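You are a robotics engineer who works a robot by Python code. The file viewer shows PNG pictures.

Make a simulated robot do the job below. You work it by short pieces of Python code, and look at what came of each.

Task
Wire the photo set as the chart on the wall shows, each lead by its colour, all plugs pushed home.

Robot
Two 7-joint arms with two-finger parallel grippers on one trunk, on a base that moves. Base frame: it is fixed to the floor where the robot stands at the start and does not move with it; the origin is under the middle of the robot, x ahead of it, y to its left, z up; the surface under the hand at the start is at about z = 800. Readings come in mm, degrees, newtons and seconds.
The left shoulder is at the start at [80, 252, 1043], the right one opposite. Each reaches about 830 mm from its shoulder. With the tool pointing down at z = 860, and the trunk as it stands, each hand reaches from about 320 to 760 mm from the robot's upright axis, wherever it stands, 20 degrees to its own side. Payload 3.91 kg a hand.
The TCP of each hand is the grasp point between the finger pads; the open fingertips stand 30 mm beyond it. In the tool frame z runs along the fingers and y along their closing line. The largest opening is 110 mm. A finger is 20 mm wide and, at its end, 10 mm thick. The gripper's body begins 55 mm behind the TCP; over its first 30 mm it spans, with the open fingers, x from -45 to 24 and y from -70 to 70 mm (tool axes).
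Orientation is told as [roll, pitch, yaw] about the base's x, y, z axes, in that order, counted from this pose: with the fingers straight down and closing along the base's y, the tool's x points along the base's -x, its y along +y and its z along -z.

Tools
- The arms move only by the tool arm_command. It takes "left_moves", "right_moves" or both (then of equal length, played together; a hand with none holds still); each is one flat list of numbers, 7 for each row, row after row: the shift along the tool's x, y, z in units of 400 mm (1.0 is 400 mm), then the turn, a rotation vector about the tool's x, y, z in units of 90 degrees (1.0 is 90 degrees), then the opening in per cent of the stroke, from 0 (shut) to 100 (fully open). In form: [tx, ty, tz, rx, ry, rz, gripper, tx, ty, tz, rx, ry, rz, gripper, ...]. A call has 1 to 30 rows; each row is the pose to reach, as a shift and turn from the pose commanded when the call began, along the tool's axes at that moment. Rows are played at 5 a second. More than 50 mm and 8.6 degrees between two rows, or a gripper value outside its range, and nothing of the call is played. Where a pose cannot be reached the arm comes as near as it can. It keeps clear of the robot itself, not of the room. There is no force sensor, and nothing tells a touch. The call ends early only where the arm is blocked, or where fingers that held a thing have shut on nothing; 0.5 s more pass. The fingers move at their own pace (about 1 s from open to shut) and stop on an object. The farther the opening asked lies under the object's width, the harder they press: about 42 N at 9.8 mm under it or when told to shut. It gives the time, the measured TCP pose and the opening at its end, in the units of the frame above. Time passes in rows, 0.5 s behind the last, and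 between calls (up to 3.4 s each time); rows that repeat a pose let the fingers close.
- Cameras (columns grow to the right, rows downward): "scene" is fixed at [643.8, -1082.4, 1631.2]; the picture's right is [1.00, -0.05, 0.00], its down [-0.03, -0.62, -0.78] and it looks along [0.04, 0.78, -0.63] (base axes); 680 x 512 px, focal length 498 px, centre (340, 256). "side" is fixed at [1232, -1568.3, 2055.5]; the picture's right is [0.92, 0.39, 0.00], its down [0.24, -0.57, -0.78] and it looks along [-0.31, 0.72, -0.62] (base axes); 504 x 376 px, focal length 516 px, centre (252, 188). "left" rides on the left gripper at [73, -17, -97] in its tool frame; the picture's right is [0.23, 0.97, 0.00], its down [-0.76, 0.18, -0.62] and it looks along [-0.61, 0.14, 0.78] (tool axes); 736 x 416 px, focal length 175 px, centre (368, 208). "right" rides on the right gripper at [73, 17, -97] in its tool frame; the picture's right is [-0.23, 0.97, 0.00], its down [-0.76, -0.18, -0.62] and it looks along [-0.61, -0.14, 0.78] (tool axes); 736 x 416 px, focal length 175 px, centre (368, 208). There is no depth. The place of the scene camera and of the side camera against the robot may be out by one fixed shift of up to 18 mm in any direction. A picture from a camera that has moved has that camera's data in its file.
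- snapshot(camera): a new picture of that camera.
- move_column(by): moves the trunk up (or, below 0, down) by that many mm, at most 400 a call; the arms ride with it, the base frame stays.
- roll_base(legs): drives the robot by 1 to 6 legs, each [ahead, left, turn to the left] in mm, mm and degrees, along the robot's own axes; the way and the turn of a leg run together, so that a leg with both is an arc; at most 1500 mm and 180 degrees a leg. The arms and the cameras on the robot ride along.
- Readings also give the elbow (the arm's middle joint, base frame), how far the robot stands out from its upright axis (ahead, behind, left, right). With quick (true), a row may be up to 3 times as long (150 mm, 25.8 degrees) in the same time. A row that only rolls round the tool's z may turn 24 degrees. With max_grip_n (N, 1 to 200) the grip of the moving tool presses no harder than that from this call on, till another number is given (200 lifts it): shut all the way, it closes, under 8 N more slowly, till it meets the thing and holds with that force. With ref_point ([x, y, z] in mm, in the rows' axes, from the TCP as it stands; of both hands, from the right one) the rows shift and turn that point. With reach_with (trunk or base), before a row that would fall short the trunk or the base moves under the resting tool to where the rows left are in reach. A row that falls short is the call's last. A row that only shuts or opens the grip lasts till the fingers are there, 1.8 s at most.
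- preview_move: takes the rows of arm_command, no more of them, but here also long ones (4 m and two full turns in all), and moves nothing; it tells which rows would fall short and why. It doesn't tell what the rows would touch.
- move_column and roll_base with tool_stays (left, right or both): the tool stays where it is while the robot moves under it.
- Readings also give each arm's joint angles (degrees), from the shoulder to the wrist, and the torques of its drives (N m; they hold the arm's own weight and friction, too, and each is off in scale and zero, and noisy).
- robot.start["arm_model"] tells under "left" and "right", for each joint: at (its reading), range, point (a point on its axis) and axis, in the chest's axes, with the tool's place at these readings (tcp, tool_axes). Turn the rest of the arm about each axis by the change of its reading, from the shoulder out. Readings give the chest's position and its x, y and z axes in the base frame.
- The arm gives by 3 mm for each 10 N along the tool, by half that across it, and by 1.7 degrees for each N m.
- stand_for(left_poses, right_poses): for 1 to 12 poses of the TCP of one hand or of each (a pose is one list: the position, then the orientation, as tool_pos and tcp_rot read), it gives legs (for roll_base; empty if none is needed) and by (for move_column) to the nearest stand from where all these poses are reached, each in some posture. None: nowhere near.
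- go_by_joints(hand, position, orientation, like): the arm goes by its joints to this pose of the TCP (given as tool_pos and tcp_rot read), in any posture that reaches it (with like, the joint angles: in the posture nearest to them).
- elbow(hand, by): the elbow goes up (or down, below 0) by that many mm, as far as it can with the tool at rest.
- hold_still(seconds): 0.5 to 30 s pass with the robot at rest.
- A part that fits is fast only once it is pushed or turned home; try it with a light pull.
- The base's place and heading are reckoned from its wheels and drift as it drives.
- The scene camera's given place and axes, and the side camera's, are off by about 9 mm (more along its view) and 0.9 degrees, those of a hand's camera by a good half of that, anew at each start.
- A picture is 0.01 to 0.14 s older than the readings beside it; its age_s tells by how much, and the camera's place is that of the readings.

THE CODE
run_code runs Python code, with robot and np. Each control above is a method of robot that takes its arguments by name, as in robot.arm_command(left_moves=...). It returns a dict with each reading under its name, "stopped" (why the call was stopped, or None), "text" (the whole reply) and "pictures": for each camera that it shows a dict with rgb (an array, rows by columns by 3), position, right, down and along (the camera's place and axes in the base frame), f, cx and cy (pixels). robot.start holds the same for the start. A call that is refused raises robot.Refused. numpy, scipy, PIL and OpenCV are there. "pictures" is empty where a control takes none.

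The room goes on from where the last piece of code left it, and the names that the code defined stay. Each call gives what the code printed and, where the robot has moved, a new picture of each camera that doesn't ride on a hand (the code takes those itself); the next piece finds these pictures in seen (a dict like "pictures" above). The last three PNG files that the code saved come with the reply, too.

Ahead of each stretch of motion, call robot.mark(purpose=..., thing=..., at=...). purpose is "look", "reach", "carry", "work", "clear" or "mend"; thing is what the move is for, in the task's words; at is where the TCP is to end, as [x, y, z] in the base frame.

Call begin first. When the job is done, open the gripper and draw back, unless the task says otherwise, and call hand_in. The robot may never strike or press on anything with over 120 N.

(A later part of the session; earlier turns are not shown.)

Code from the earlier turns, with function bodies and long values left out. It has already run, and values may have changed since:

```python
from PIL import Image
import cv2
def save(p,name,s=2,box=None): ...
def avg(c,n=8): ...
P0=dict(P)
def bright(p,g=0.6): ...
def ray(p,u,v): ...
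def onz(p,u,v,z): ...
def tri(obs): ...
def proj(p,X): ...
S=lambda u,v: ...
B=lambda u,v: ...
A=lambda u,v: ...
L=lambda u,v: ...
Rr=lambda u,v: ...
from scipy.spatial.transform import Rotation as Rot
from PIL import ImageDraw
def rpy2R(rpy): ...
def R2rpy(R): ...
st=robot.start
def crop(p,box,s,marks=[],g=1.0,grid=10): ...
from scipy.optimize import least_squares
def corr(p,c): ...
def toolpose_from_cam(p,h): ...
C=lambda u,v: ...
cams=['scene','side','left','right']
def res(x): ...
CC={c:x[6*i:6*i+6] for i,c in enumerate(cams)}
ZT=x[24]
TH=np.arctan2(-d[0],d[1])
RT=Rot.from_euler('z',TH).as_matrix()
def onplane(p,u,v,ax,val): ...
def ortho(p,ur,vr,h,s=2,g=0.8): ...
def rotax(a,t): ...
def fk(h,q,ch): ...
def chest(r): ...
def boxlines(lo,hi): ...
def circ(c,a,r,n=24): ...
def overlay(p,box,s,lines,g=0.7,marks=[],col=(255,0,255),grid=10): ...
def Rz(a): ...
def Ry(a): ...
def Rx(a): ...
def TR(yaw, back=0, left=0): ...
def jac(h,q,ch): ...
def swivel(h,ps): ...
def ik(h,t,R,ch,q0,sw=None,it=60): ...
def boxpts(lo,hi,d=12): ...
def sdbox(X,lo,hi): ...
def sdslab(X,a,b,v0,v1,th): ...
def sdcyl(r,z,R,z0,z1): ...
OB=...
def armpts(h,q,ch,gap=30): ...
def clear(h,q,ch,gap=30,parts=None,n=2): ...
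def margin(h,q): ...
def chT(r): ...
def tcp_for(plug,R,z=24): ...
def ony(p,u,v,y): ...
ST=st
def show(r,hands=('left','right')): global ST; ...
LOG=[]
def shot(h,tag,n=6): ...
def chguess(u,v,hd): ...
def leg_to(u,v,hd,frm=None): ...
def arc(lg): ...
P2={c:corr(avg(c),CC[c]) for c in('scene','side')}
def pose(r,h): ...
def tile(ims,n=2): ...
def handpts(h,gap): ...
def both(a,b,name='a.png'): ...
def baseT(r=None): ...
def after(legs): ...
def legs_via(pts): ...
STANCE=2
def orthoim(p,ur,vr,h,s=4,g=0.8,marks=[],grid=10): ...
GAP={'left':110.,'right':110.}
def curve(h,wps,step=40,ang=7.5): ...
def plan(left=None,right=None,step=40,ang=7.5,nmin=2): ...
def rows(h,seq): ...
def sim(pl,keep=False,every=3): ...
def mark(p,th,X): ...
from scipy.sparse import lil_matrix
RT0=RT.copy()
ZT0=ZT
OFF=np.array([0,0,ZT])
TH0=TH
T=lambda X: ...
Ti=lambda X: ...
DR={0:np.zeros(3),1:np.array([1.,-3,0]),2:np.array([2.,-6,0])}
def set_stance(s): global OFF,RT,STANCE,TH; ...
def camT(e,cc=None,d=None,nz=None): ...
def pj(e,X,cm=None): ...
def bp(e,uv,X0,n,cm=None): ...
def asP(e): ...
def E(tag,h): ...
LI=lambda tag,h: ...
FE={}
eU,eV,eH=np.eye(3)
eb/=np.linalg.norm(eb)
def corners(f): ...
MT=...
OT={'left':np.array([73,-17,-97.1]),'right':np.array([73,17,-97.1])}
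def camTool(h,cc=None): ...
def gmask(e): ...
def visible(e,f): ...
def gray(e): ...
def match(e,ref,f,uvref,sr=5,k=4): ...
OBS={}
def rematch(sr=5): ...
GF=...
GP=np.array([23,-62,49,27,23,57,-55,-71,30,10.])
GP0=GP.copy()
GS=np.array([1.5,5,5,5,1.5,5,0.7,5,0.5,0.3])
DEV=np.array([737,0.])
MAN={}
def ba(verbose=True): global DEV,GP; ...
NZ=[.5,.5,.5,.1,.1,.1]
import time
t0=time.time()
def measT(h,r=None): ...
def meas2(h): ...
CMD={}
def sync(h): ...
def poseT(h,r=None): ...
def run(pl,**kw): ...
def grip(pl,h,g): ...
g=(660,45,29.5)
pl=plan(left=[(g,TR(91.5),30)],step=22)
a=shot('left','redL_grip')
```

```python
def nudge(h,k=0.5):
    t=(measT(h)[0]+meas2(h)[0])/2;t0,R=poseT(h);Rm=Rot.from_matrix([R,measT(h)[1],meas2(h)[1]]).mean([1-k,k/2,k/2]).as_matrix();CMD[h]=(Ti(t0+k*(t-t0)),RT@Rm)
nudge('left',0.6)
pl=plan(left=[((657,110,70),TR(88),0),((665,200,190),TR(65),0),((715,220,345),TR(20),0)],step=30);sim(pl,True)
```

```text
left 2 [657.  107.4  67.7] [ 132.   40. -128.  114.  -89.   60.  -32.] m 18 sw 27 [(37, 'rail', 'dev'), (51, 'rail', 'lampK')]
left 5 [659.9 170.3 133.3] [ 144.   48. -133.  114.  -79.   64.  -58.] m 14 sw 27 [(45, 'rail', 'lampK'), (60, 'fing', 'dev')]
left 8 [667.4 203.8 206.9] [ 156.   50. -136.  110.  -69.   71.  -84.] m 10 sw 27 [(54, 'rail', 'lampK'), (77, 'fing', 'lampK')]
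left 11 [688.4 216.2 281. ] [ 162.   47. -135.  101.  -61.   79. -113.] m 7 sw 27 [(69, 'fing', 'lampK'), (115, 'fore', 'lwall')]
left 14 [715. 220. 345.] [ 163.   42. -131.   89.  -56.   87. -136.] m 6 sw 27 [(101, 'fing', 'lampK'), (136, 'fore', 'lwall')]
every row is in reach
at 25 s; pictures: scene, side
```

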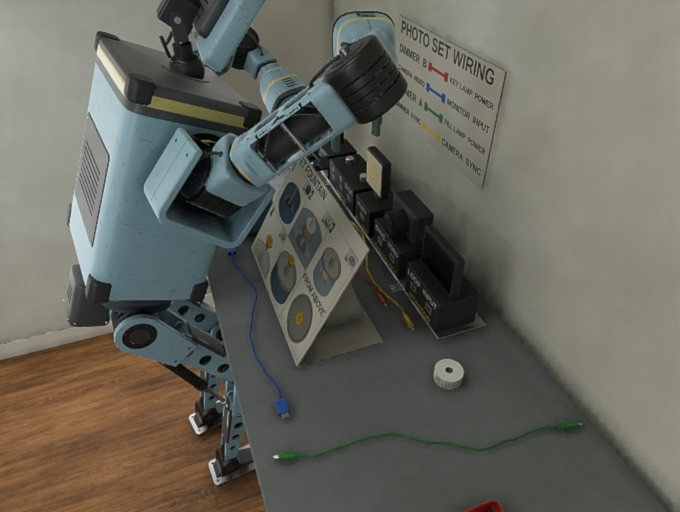

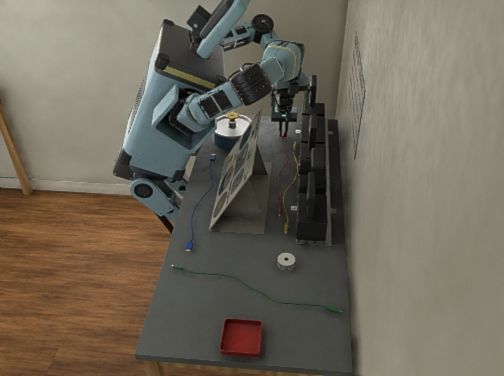

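```python
pl=plan(left=[((657,110,70),TR(88),0),((665,210,180),TR(68),0),((705,235,315),TR(30),0)],right=[((668,-70,320),TR(-90),32)],step=30)
mark('carry','red lead',(705,235,315));r=run(pl)
a=shot('left','drag');b=shot('right','drag');both(a,b)
def fx(c): return corr(avg(c,4),CC[c])
crop(fx('side'),(220,40,350,200),8,g=0.8).save('b.png')
```

```text
t 27.9 stopped None base [287.5, -87.9, 27.1] trunk [-415.0, 99.0] chest [ 296.9 -165.6  359.4] pitch 25.3
  left [705.8 234.8 315.7] [ 0.   0.3 30.2] gap 11.4 q [ 150.   51. -113.   92.  -68.   94. -122.] sw 12 [(84, 'fing', 'lampK'), (101, 'fore', 'lwall')]
  right [669.2 -67.4 318. ] [ -0.2   0.  -89.8] gap 32.0 q [ 150.    7. -104.   92.  -55.   82.   -2.] sw 31 [(104, 'fing', 'board'), (115, 'fing', 'lampF')]
   err [ 0.8 -0.2  0.7 -0.2  0.3  0.2] [ 1.5  2.2  0.3 -0.2  0.2  0. ] tq [12.84, -4.73, 8.47, -3.48, -0.17, 0.21, 0.01]
   err [ 1.2  2.6 -2.  -0.   0.2  0.2] [-0.7  0.8 -0.7 -0.1  0.1  0.3] tq [15.81, 3.47, 7.01, -3.85, 0.0, -0.17, 0.01]
["left joints allow a turn about the tool's z of: [50.0, -300.0]", "right joints allow a turn about the tool's z of: [130.0, -180.0]"]
at 28 s; pictures: scene, side, a.png, b.png
```

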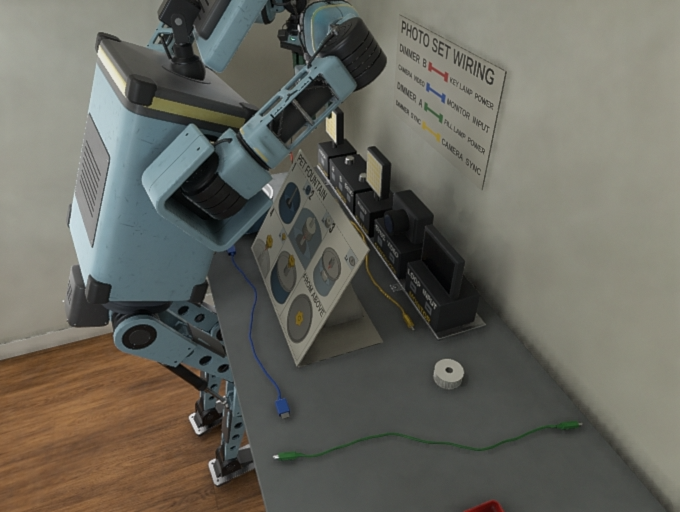

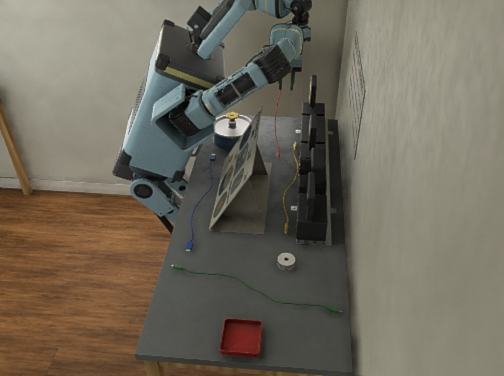

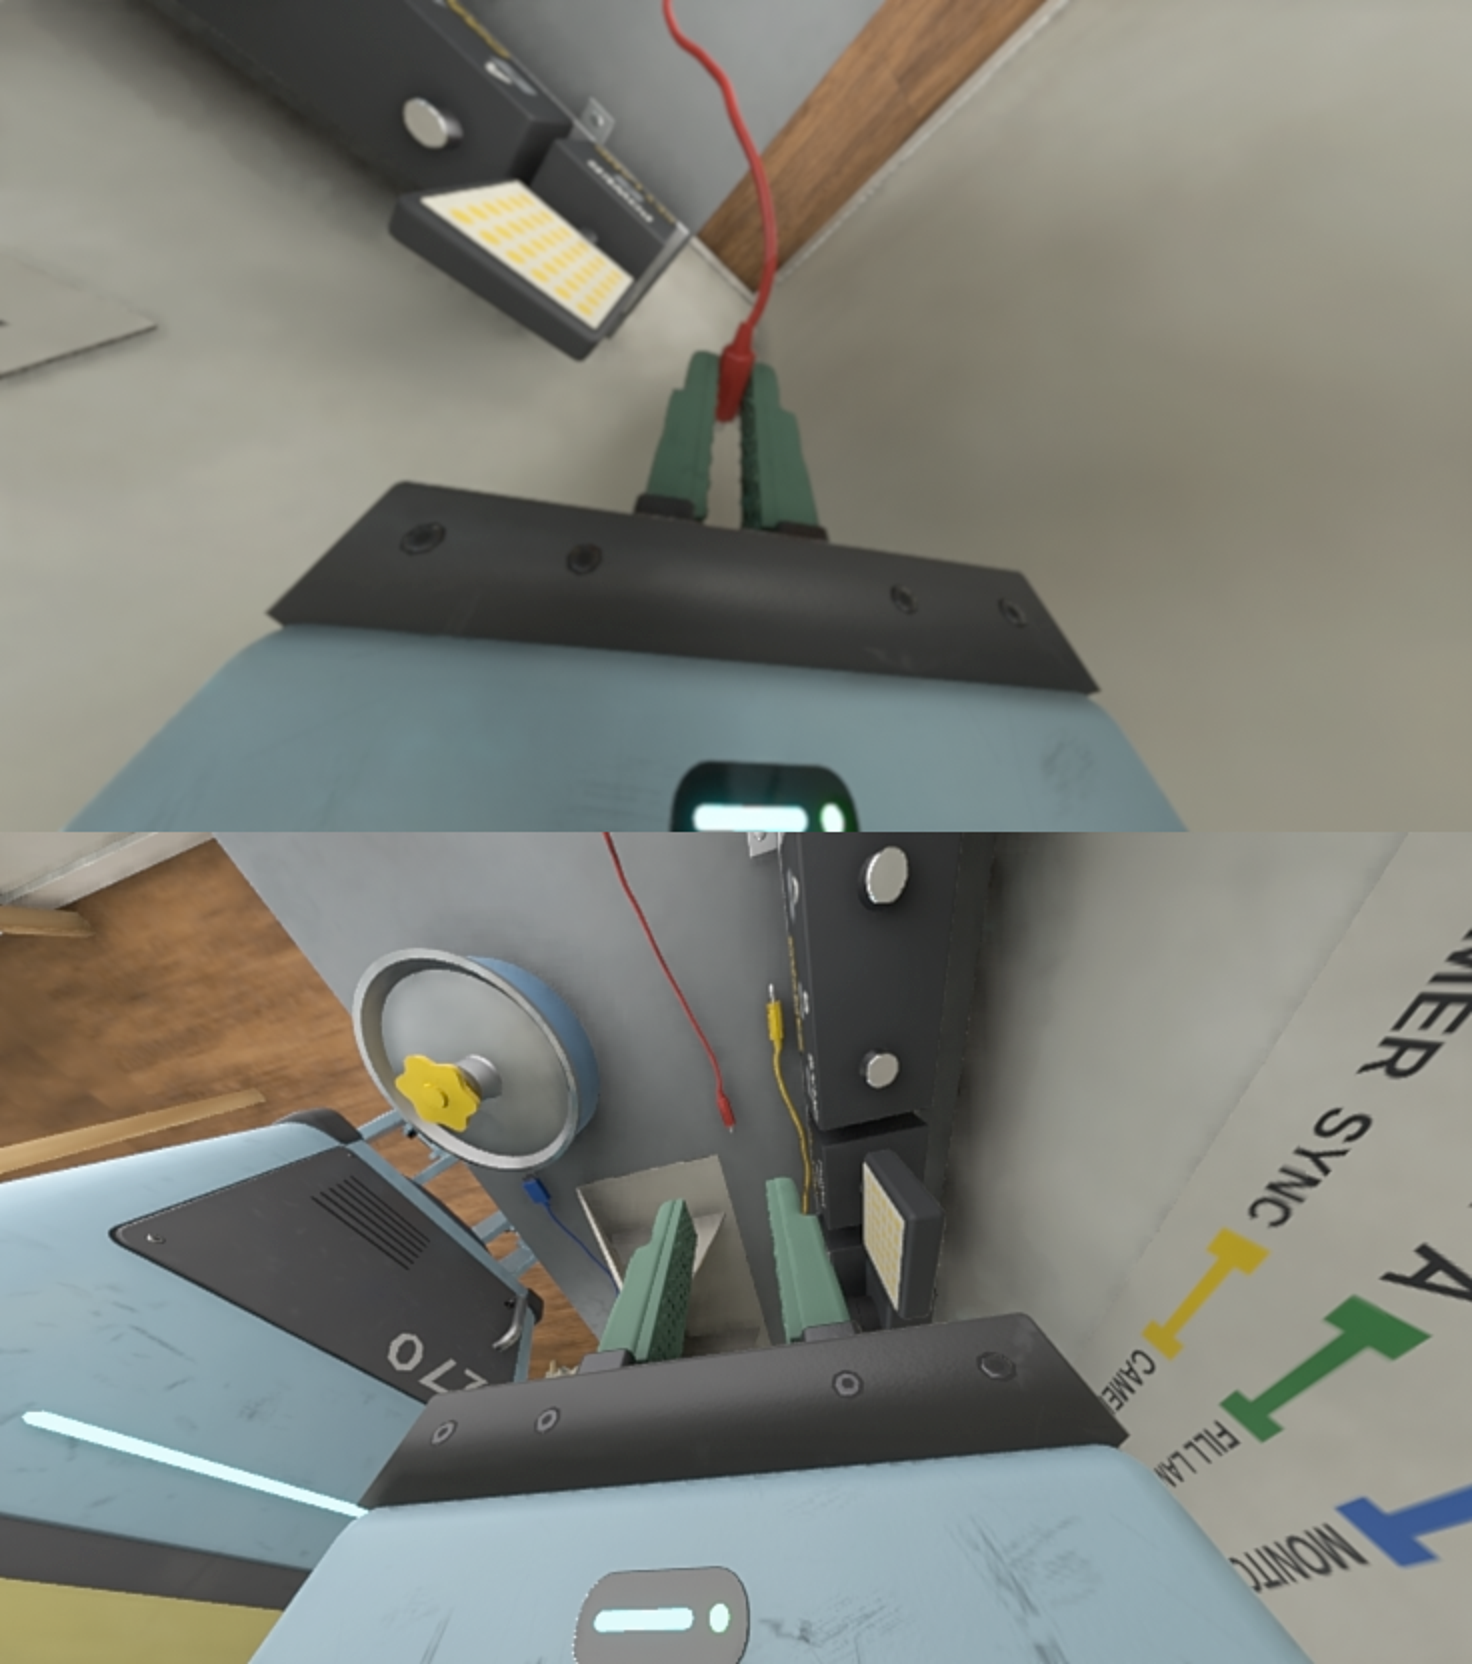

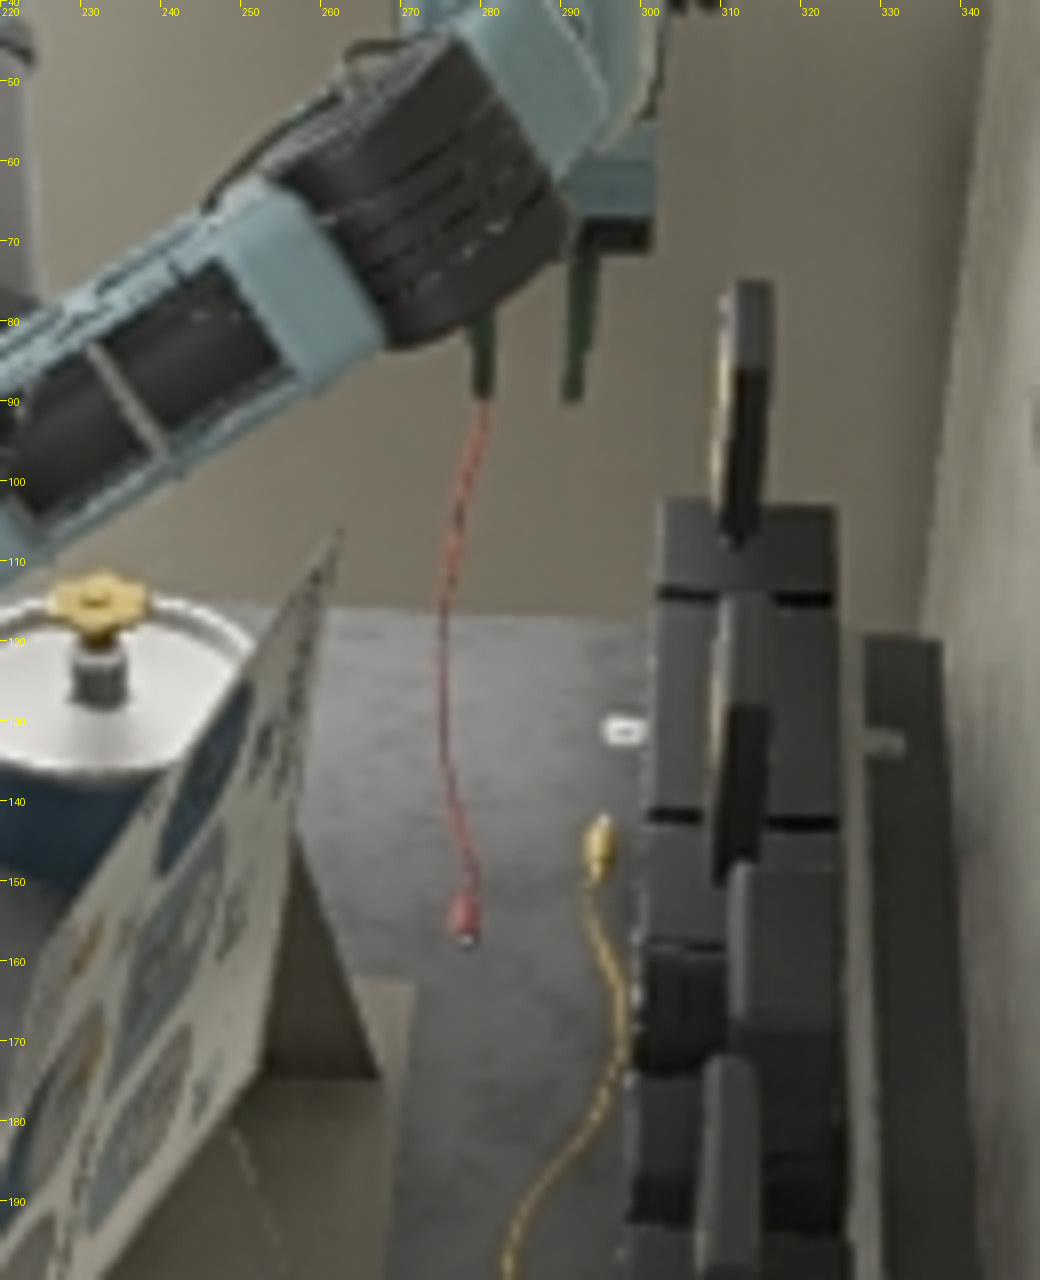

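```python
nudge('left');nudge('right')
FX={c:E('fix',c) for c in('scene','side')}
def fxe(c): return {**FX[c],'p':{**FX[c]['p'],'rgb':avg(c,4)['rgb']}}
fx=lambda c:asP(fxe(c))
tile([orthoim(b,(600,750),(-180,100),4.5,5),orthoim(fx('side'),(600,750),(-180,100),4.5,5)],1).save('a.png')
ch=chT(ST)
for v in(-108,-60,-20):
  for bk in(0,-8,-15):
    R=TR(-88,bk);o=[]
    for sw in(25,31,42):
        q,e=ik('right',tcp_for((650,v,4.5),R),R,ch,ST['right_joint angles'],sw);o+=[clear('right',q,ch,parts=['wrist','fore','upper'],n=1)]
    print(v,bk,*o,clear('right',q,ch,parts=['rail','box','cam','fing'],n=1))
```

```text
-108 0 [(5, 'fore', 'board')] [(3, 'fore', 'board')] [(2, 'fore', 'board')] [(28, 'rail', 'dev')]
-108 -8 [(23, 'fore', 'lampF')] [(25, 'fore', 'board')] [(23, 'fore', 'board')] [(15, 'rail', 'dev')]
-108 -15 [(6, 'fore', 'lampF')] [(7, 'fore', 'lampF')] [(17, 'fore', 'lampF')] [(5, 'rail', 'dev')]
-60 0 [(7, 'fore', 'board')] [(6, 'fore', 'board')] [(7, 'fore', 'board')] [(28, 'rail', 'dev')]
-60 -8 [(24, 'fore', 'board')] [(25, 'fore', 'board')] [(24, 'fore', 'board')] [(15, 'rail', 'dev')]
-60 -15 [(7, 'fore', 'lampF')] [(9, 'fore', 'lampF')] [(16, 'fore', 'lampF')] [(5, 'rail', 'dev')]
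-20 0 [(11, 'fore', 'board')] [(12, 'fore', 'board')] [(16, 'fore', 'board')] [(28, 'rail', 'dev')]
-20 -8 [(26, 'fore', 'board')] [(28, 'fore', 'board')] [(29, 'fore', 'board')] [(15, 'rail', 'dev')]
-20 -15 [(16, 'fore', 'lampF')] [(21, 'fore', 'lampF')] [(29, 'fore', 'lampF')] [(5, 'rail', 'dev')]
at 28 s; pictures: a.png
```

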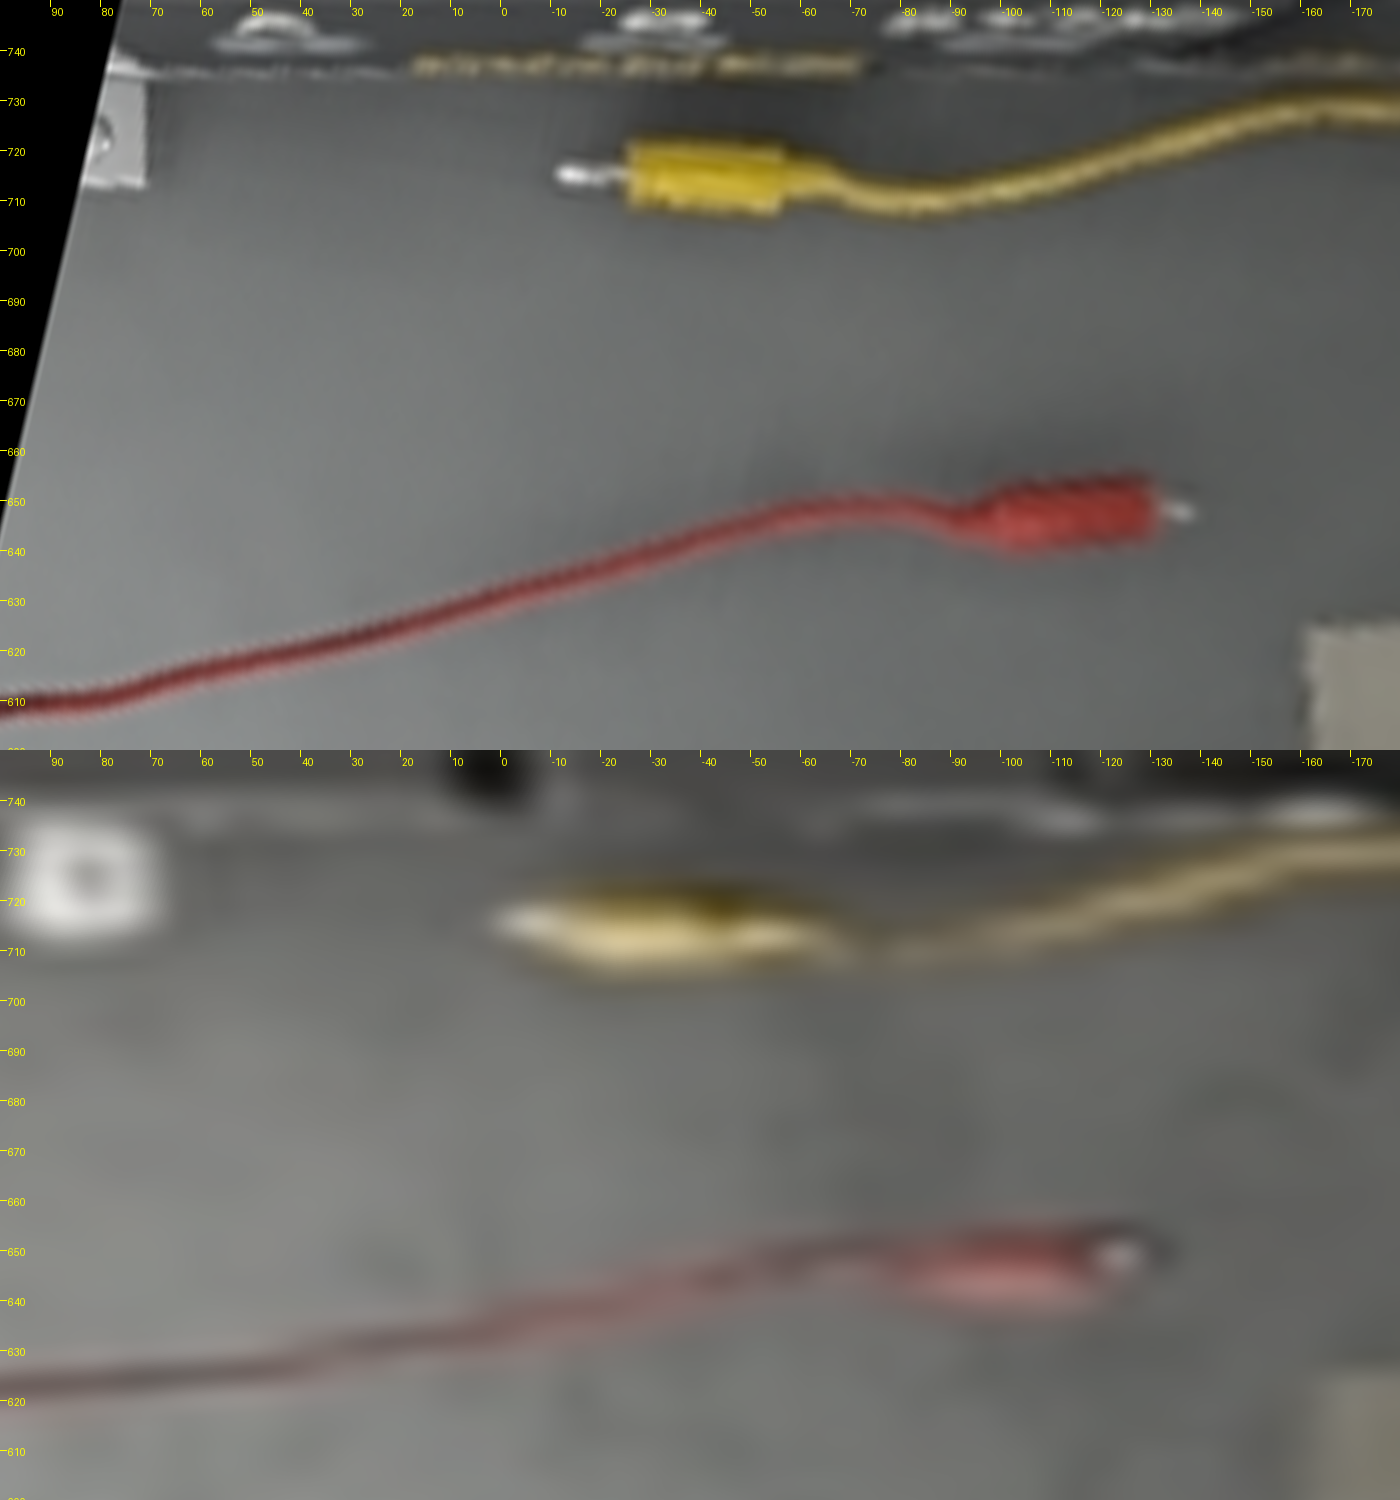

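```python
R=TR(-85,-5);g=tcp_for((648,-108,50),R)
pl=plan(right=[((662,-95,190),TR(-87,-2),28),(g,R,26)]);sim(pl,True,2)
mark('reach','red lead',g);r=run(pl);nudge('right')
b=shot('right','redR_pre');save(bright(b,0.8),'a.png',2)
rematch(4);ba()
orthoim(LI('redR_pre','right'),(600,750),(-180,20),4.3,7).save('b.png')
crop(fx('side'),(220,40,350,200),8,g=0.8).save('c.png')
```

```text
right 1 [666.4 -81.2 267.1] [ 147.    9. -107.   98.  -59.   76.   -1.] m 23 sw 31 [(83, 'fing', 'board'), (86, 'rail', 'board')]
right 3 [662.5 -93.9 197.2] [ 142.    9. -112.  103.  -65.   68.    0.] m 28 sw 31 [(45, 'rail', 'board'), (57, 'rail', 'lampF')]
right 5 [ 656.4 -103.1  126.9] [ 135.    9. -118.  105.  -71.   62.    1.] m 29 sw 31 [(46, 'rail', 'board'), (49, 'rail', 'lampF')]
right 7 [ 650.1 -108.    73.9] [ 130.    8. -122.  104.  -76.   58.    2.] m 25 sw 31 [(28, 'fore', 'board'), (38, 'rail', 'dev')]
every row is in reach
t 30.0 stopped None base [287.5, -87.9, 27.1] trunk [-415.0, 99.0] chest [ 296.1 -166.2  360.5] pitch 25.2
  right [ 650.8 -108.2   75.1] [ -5.    0.5 -85.4] gap 26.0 q [ 129.    8. -121.  104.  -76.   58.    2.] sw 30 [(28, 'fore', 'board'), (37, 'rail', 'dev')]
   err [ 0.7 -0.2  1.2  0.1  0.  -0.3] [-0.4  0.1 -1.3 -0.1  0.2 -0.3] tq [17.65, 0.68, 7.17, -0.85, 0.21, -0.09, -0.11]
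["right joints allow a turn about the tool's z of: [190.0, -170.0]"]
cost 52 645 {'left': [1.56, -4.34, 6.13, 0.4, 0.41, -0.7], 'right': [2.58, -4.42, 3.37, 0.3, -0.05, -0.06]} GP [ 22.9 -63.3  45.7  25.1  22.7  54.5 -54.6 -73.4  29.6   9.7] DEV [736.6  -0.4] {1: [2.27, -1.1, -0.0], 2: [3.51, -3.81, 0.1]}
nz rms [0.18, 0.16, 0.36, 0.04, 0.03, 0.02] {}
at 30 s; pictures: scene, side, a.png, b.png, c.png
```

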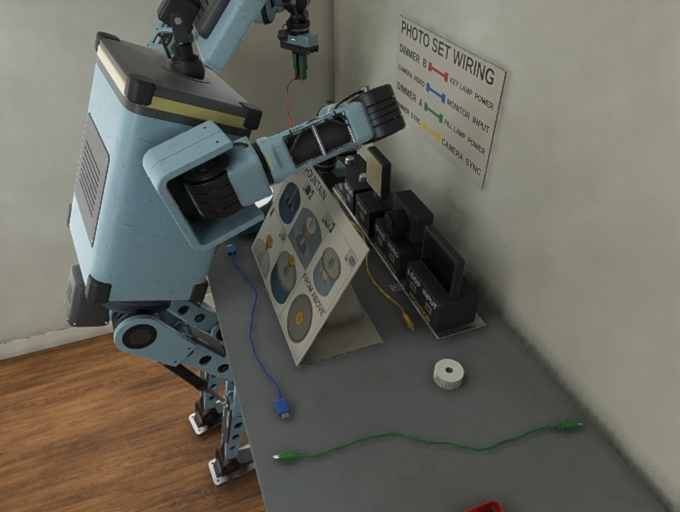

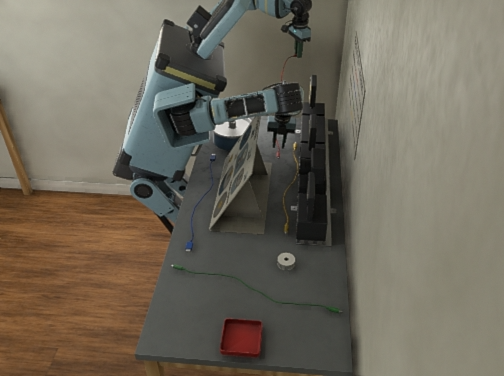

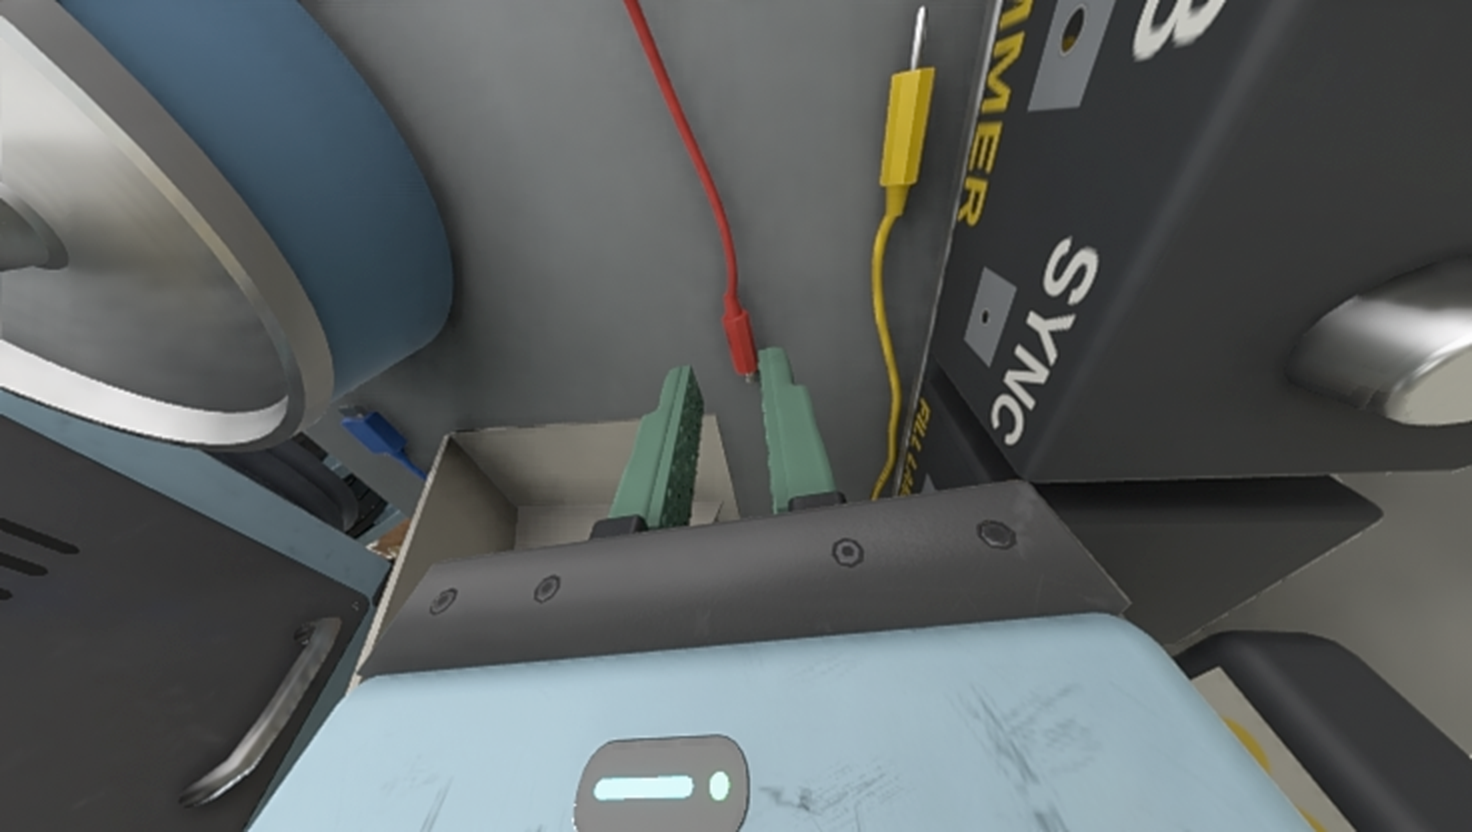

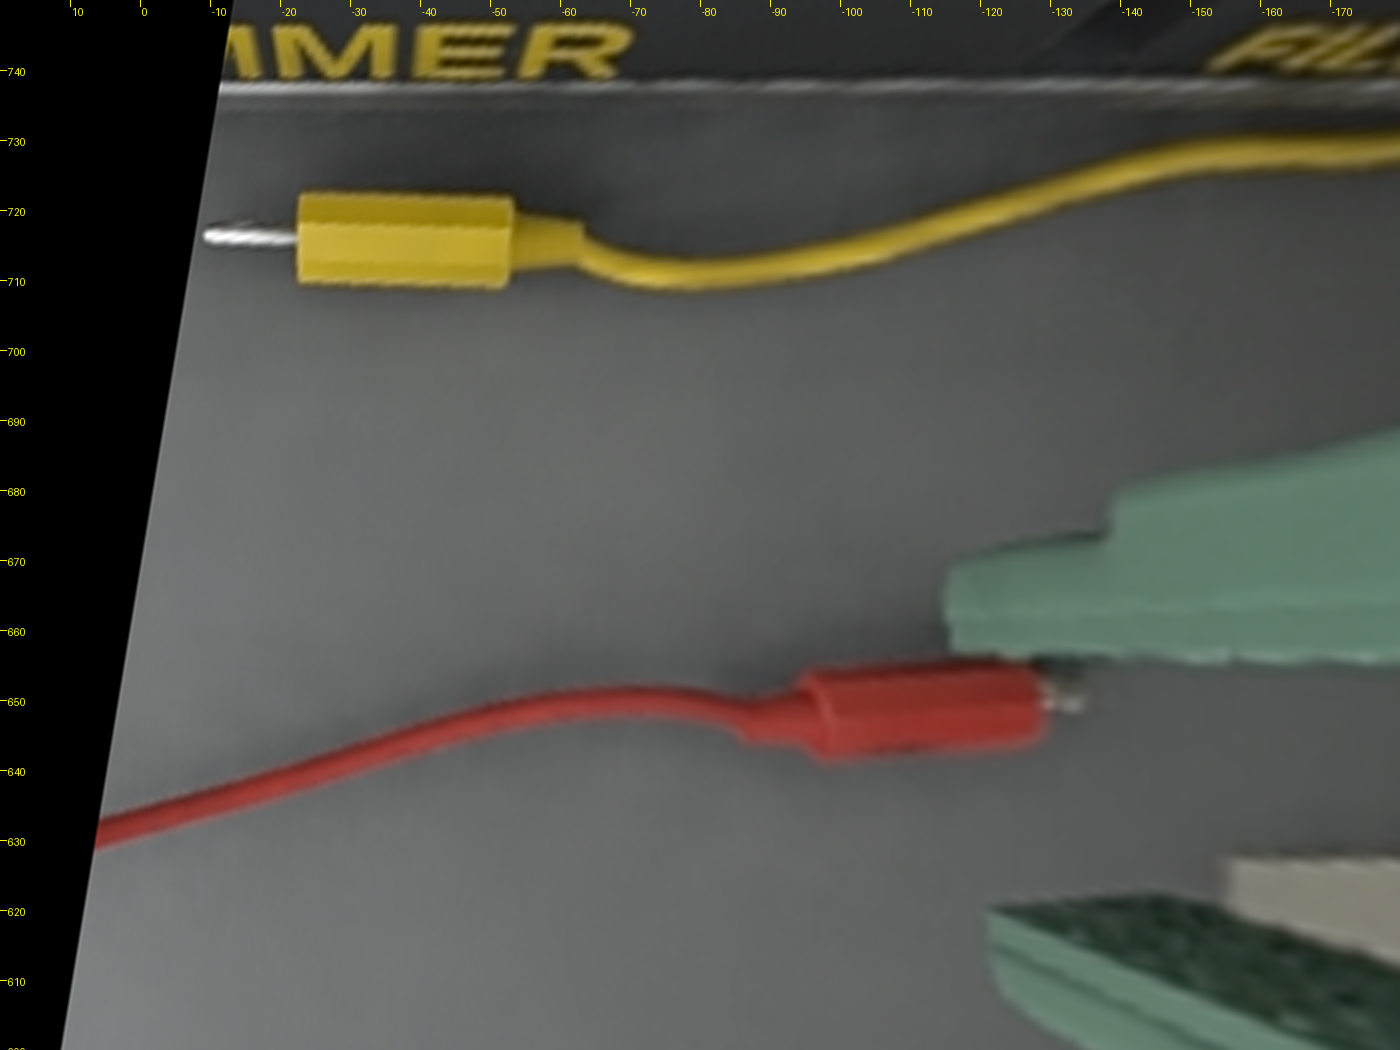

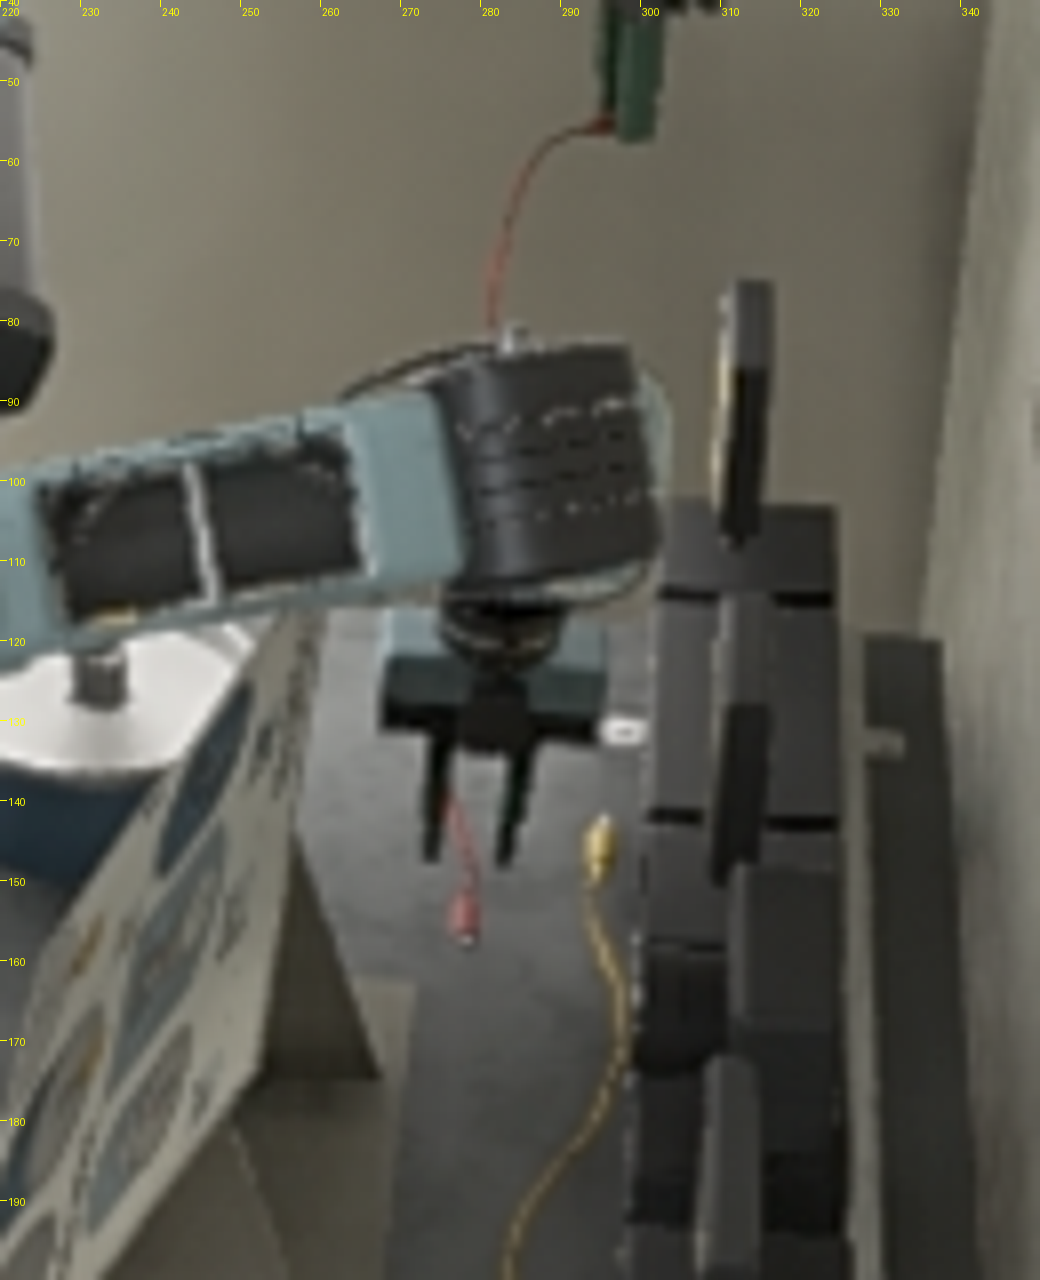

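```python
R=TR(-86,-5);g=tcp_for((648.5,-109,4.4),R,25.5)
pl=plan(left=[((705,235,260),TR(20),0)],right=[(g,R,24)],step=20)
mark('reach','red lead',g);r=run(pl);nudge('right');nudge('left')
b=shot('right','redR_at')
def plugl(kind,X,R):
    # X: centre of the body's front face; R: tool axes (plug points along -x)
    L_=[]
    if kind=='hdmi':
        for lo,hi in[((0,-HW/2,-HT/2),(HL,HW/2,HT/2)),((-HP,-7,-2.3),(0,7,2.3))]: L_+=boxlines(lo,hi)
    else:
        w,pl_,pr={'dc':(12,9.5,2.75),'jack':(13,14,1.75)}[kind];t=np.radians(np.arange(9)*45+22.5);o=np.c_[0*t,np.cos(t),np.sin(t)]
        L_=[o*w/2/0.924,o*w/2/0.924+[30,0,0],o*pr-[pl_,0,0],np.array([[40,0,0],[-pl_,0,0.]])]
    return [l@R.T+X for l in L_]
def ov(e,box,s,lines,g=0.7,tool=[]):
    im=crop(e['p'],box,s,[],g);d=ImageDraw.Draw(im)
    for ls,cm,col in((lines,None,(0,255,255)),(tool,camTool(e['h']) if e['h'] in MT else None,(255,0,255))):
        for l in ls: d.line([tuple(a) for a in (pj(e,l,cm)-box[:2])*s],fill=col)
    return im
tile([ov(E('redR_at','right'),(335,150,405,230),10,[],tool=plugl('dc',[-17,0,25.5],np.eye(3))),ov(E('redL_grip','left'),(335,150,405,230),10,[],tool=plugl('dc',[-16,0,24.2],np.eye(3))),ov(E('redR_at','right'),(335,150,405,230),10,[]),ov(E('drag','left'),(335,150,405,230),10,[])]).save('a.png')
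```

```text
t 31.3 stopped None base [287.5, -87.9, 27.1] trunk [-415.0, 99.0] chest [ 295.8 -165.3  360.1] pitch 25.1
  left [705.8 234.1 261.6] [ 0.1  0.3 20. ] gap 11.4 q [ 144.   53. -113.   96.  -73.   89. -130.] sw 12 [(57, 'fing', 'lampK'), (92, 'fore', 'lwall')]
  right [ 652.  -107.8   32.7] [ -5.1   0.4 -86. ] gap 26.0 q [ 126.    6. -125.  101.  -79.   54.    3.] sw 32 [(16, 'fore', 'board'), (20, 'rail', 'dev')]
   err [ 0.8 -0.9  1.6 -0.   0.3  0. ] [-0.6 -2.2  0.6 -0.1  0.3  0. ] tq [13.31, -4.91, 8.65, -3.08, -0.19, 0.08, 0.08]
   err [1.3 1.2 2.9 0.  0.1 0. ] [-0.1  0.9  2.4  0.   0.   0.3] tq [17.53, -0.28, 6.13, -1.08, 0.17, -0.09, -0.01]
["left joints allow a turn about the tool's z of: [40.0, -310.0]", "right joints allow a turn about the tool's z of: [180.0, -170.0]"]
at 31 s; pictures: scene, side, a.png
```

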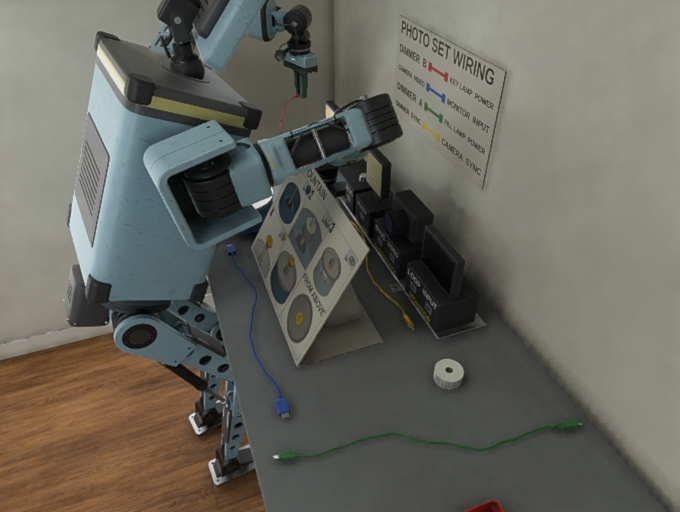

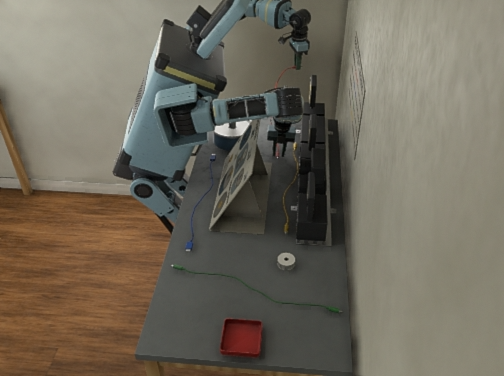

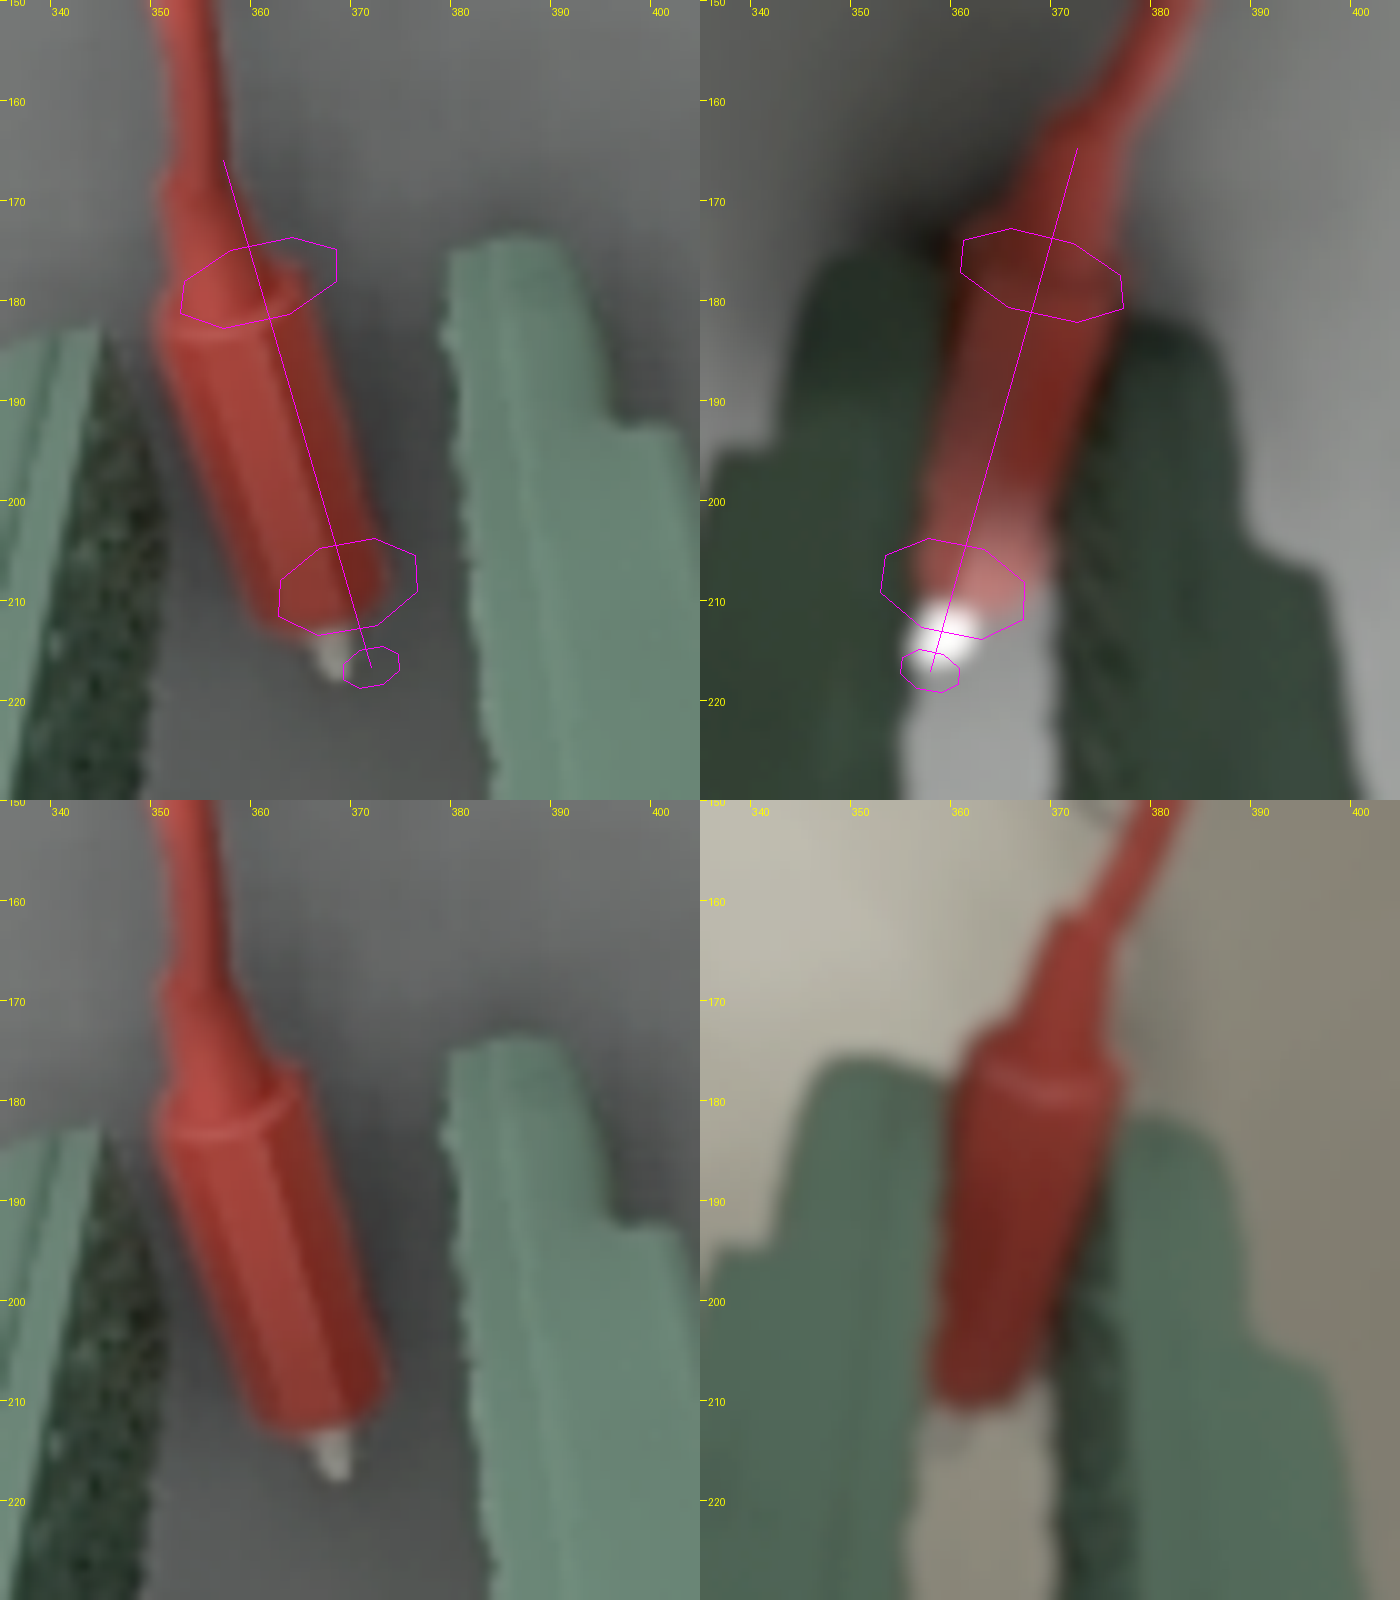

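```python
t,R=poseT('right');g=t+[-1.8,-0.5,-2.5]
pl=grip({'right':[(g,R,26)]},['right'],0)
mark('reach','red lead',g);r=run(pl);nudge('right')
b=shot('right','redR_grip')
tile([ov(E('redR_grip','right'),(335,150,405,230),10,[],tool=plugl('dc',[-17,0,25.5],np.eye(3))),ov(E('redR_grip','right'),(335,150,405,230),10,[])]).save('a.png')
rematch(4);ba()
def toolT(e):
    o,M=camT(e);ot,Mt=camTool(e['h']);R=M@Mt.T;return o-R@ot,R
for k in[('redL_grip','left'),('redR_at','right'),('redR_grip','right')]: print(k,toolT(E(*k))[0],[f for f in OBS if LOG.index(E(*k)) in OBS[f]] if 0 else '')
def face(e,vr,hr=(0,95),s=6,g=0.7,u=None):
    V,H=np.meshgrid(np.arange(vr[1],vr[0],-1/s),np.arange(hr[1],hr[0],-1/s));U=DEV[0]+DEV[1]*(V+100)/1000 if u is None else V*0+u
    m=(pj(e,np.stack([U,V,H],-1))-.5).astype(np.float32);im=Image.fromarray(cv2.remap(bright(e['p'],g),m[...,0],m[...,1],cv2.INTER_CUBIC));d=ImageDraw.Draw(im)
    for v in range(int(np.ceil(vr[0]/10))*10,int(vr[1]),10): x=(vr[1]-v)*s;d.line([x,0,x,6],fill=(255,255,0));d.text((x+2,6),str(v),fill=(255,255,0))
    for h in range(int(np.ceil(hr[0]/10))*10,int(hr[1]),10): y=(hr[1]-h)*s;d.line([0,y,6,y],fill=(255,255,0));d.text((8,y-4),str(h),fill=(255,255,0))
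    return im
tile([face(E(*k),(-140,70),(10,90),4) for k in[('redL_pre','left'),('redL_grip','left'),('redR_pre','right'),('redR_at','right'),('redR_grip','right'),('ready','left')]]).save('b.png')
```

```text
t 32.0 stopped None base [287.6, -87.9, 27.1] trunk [-415.0, 99.0] chest [ 296.2 -165.4  360.1] pitch 25.2
  right [ 651.5 -107.8   30.1] [ -4.7   0.4 -85.9] gap 11.3 q [ 125.    6. -125.  101.  -79.   54.    3.] sw 32 [(16, 'fore', 'board'), (20, 'rail', 'dev')]
   err [ 2.3  1.2  1.4  0.1 -0.3  0.1] [ 1.7 -0.2  1.8 -0.  -0.2 -0. ] tq [16.85, -1.26, 6.25, 0.32, 0.53, -0.15, 0.07]
["right joints allow a turn about the tool's z of: [180.0, -170.0]"]
cost 52 657 {'left': [1.56, -4.36, 6.12, 0.39, 0.41, -0.7], 'right': [2.55, -4.45, 3.36, 0.29, -0.04, -0.07]} GP [ 23.  -63.3  45.7  25.1  22.7  54.5 -54.6 -73.4  29.6   9.7] DEV [736.7  -0.6] {1: [2.27, -1.02, 0.0], 2: [3.51, -3.77, 0.1]}
nz rms [0.17, 0.15, 0.34, 0.03, 0.03, 0.02] {}
('redL_grip', 'left') [662.1  47.4  28. ] 
('redR_at', 'right') [ 650.6 -108.    32.3] 
('redR_grip', 'right') [ 650.9 -109.1   30.4]
at 32 s; pictures: scene, side, a.png, b.png
```

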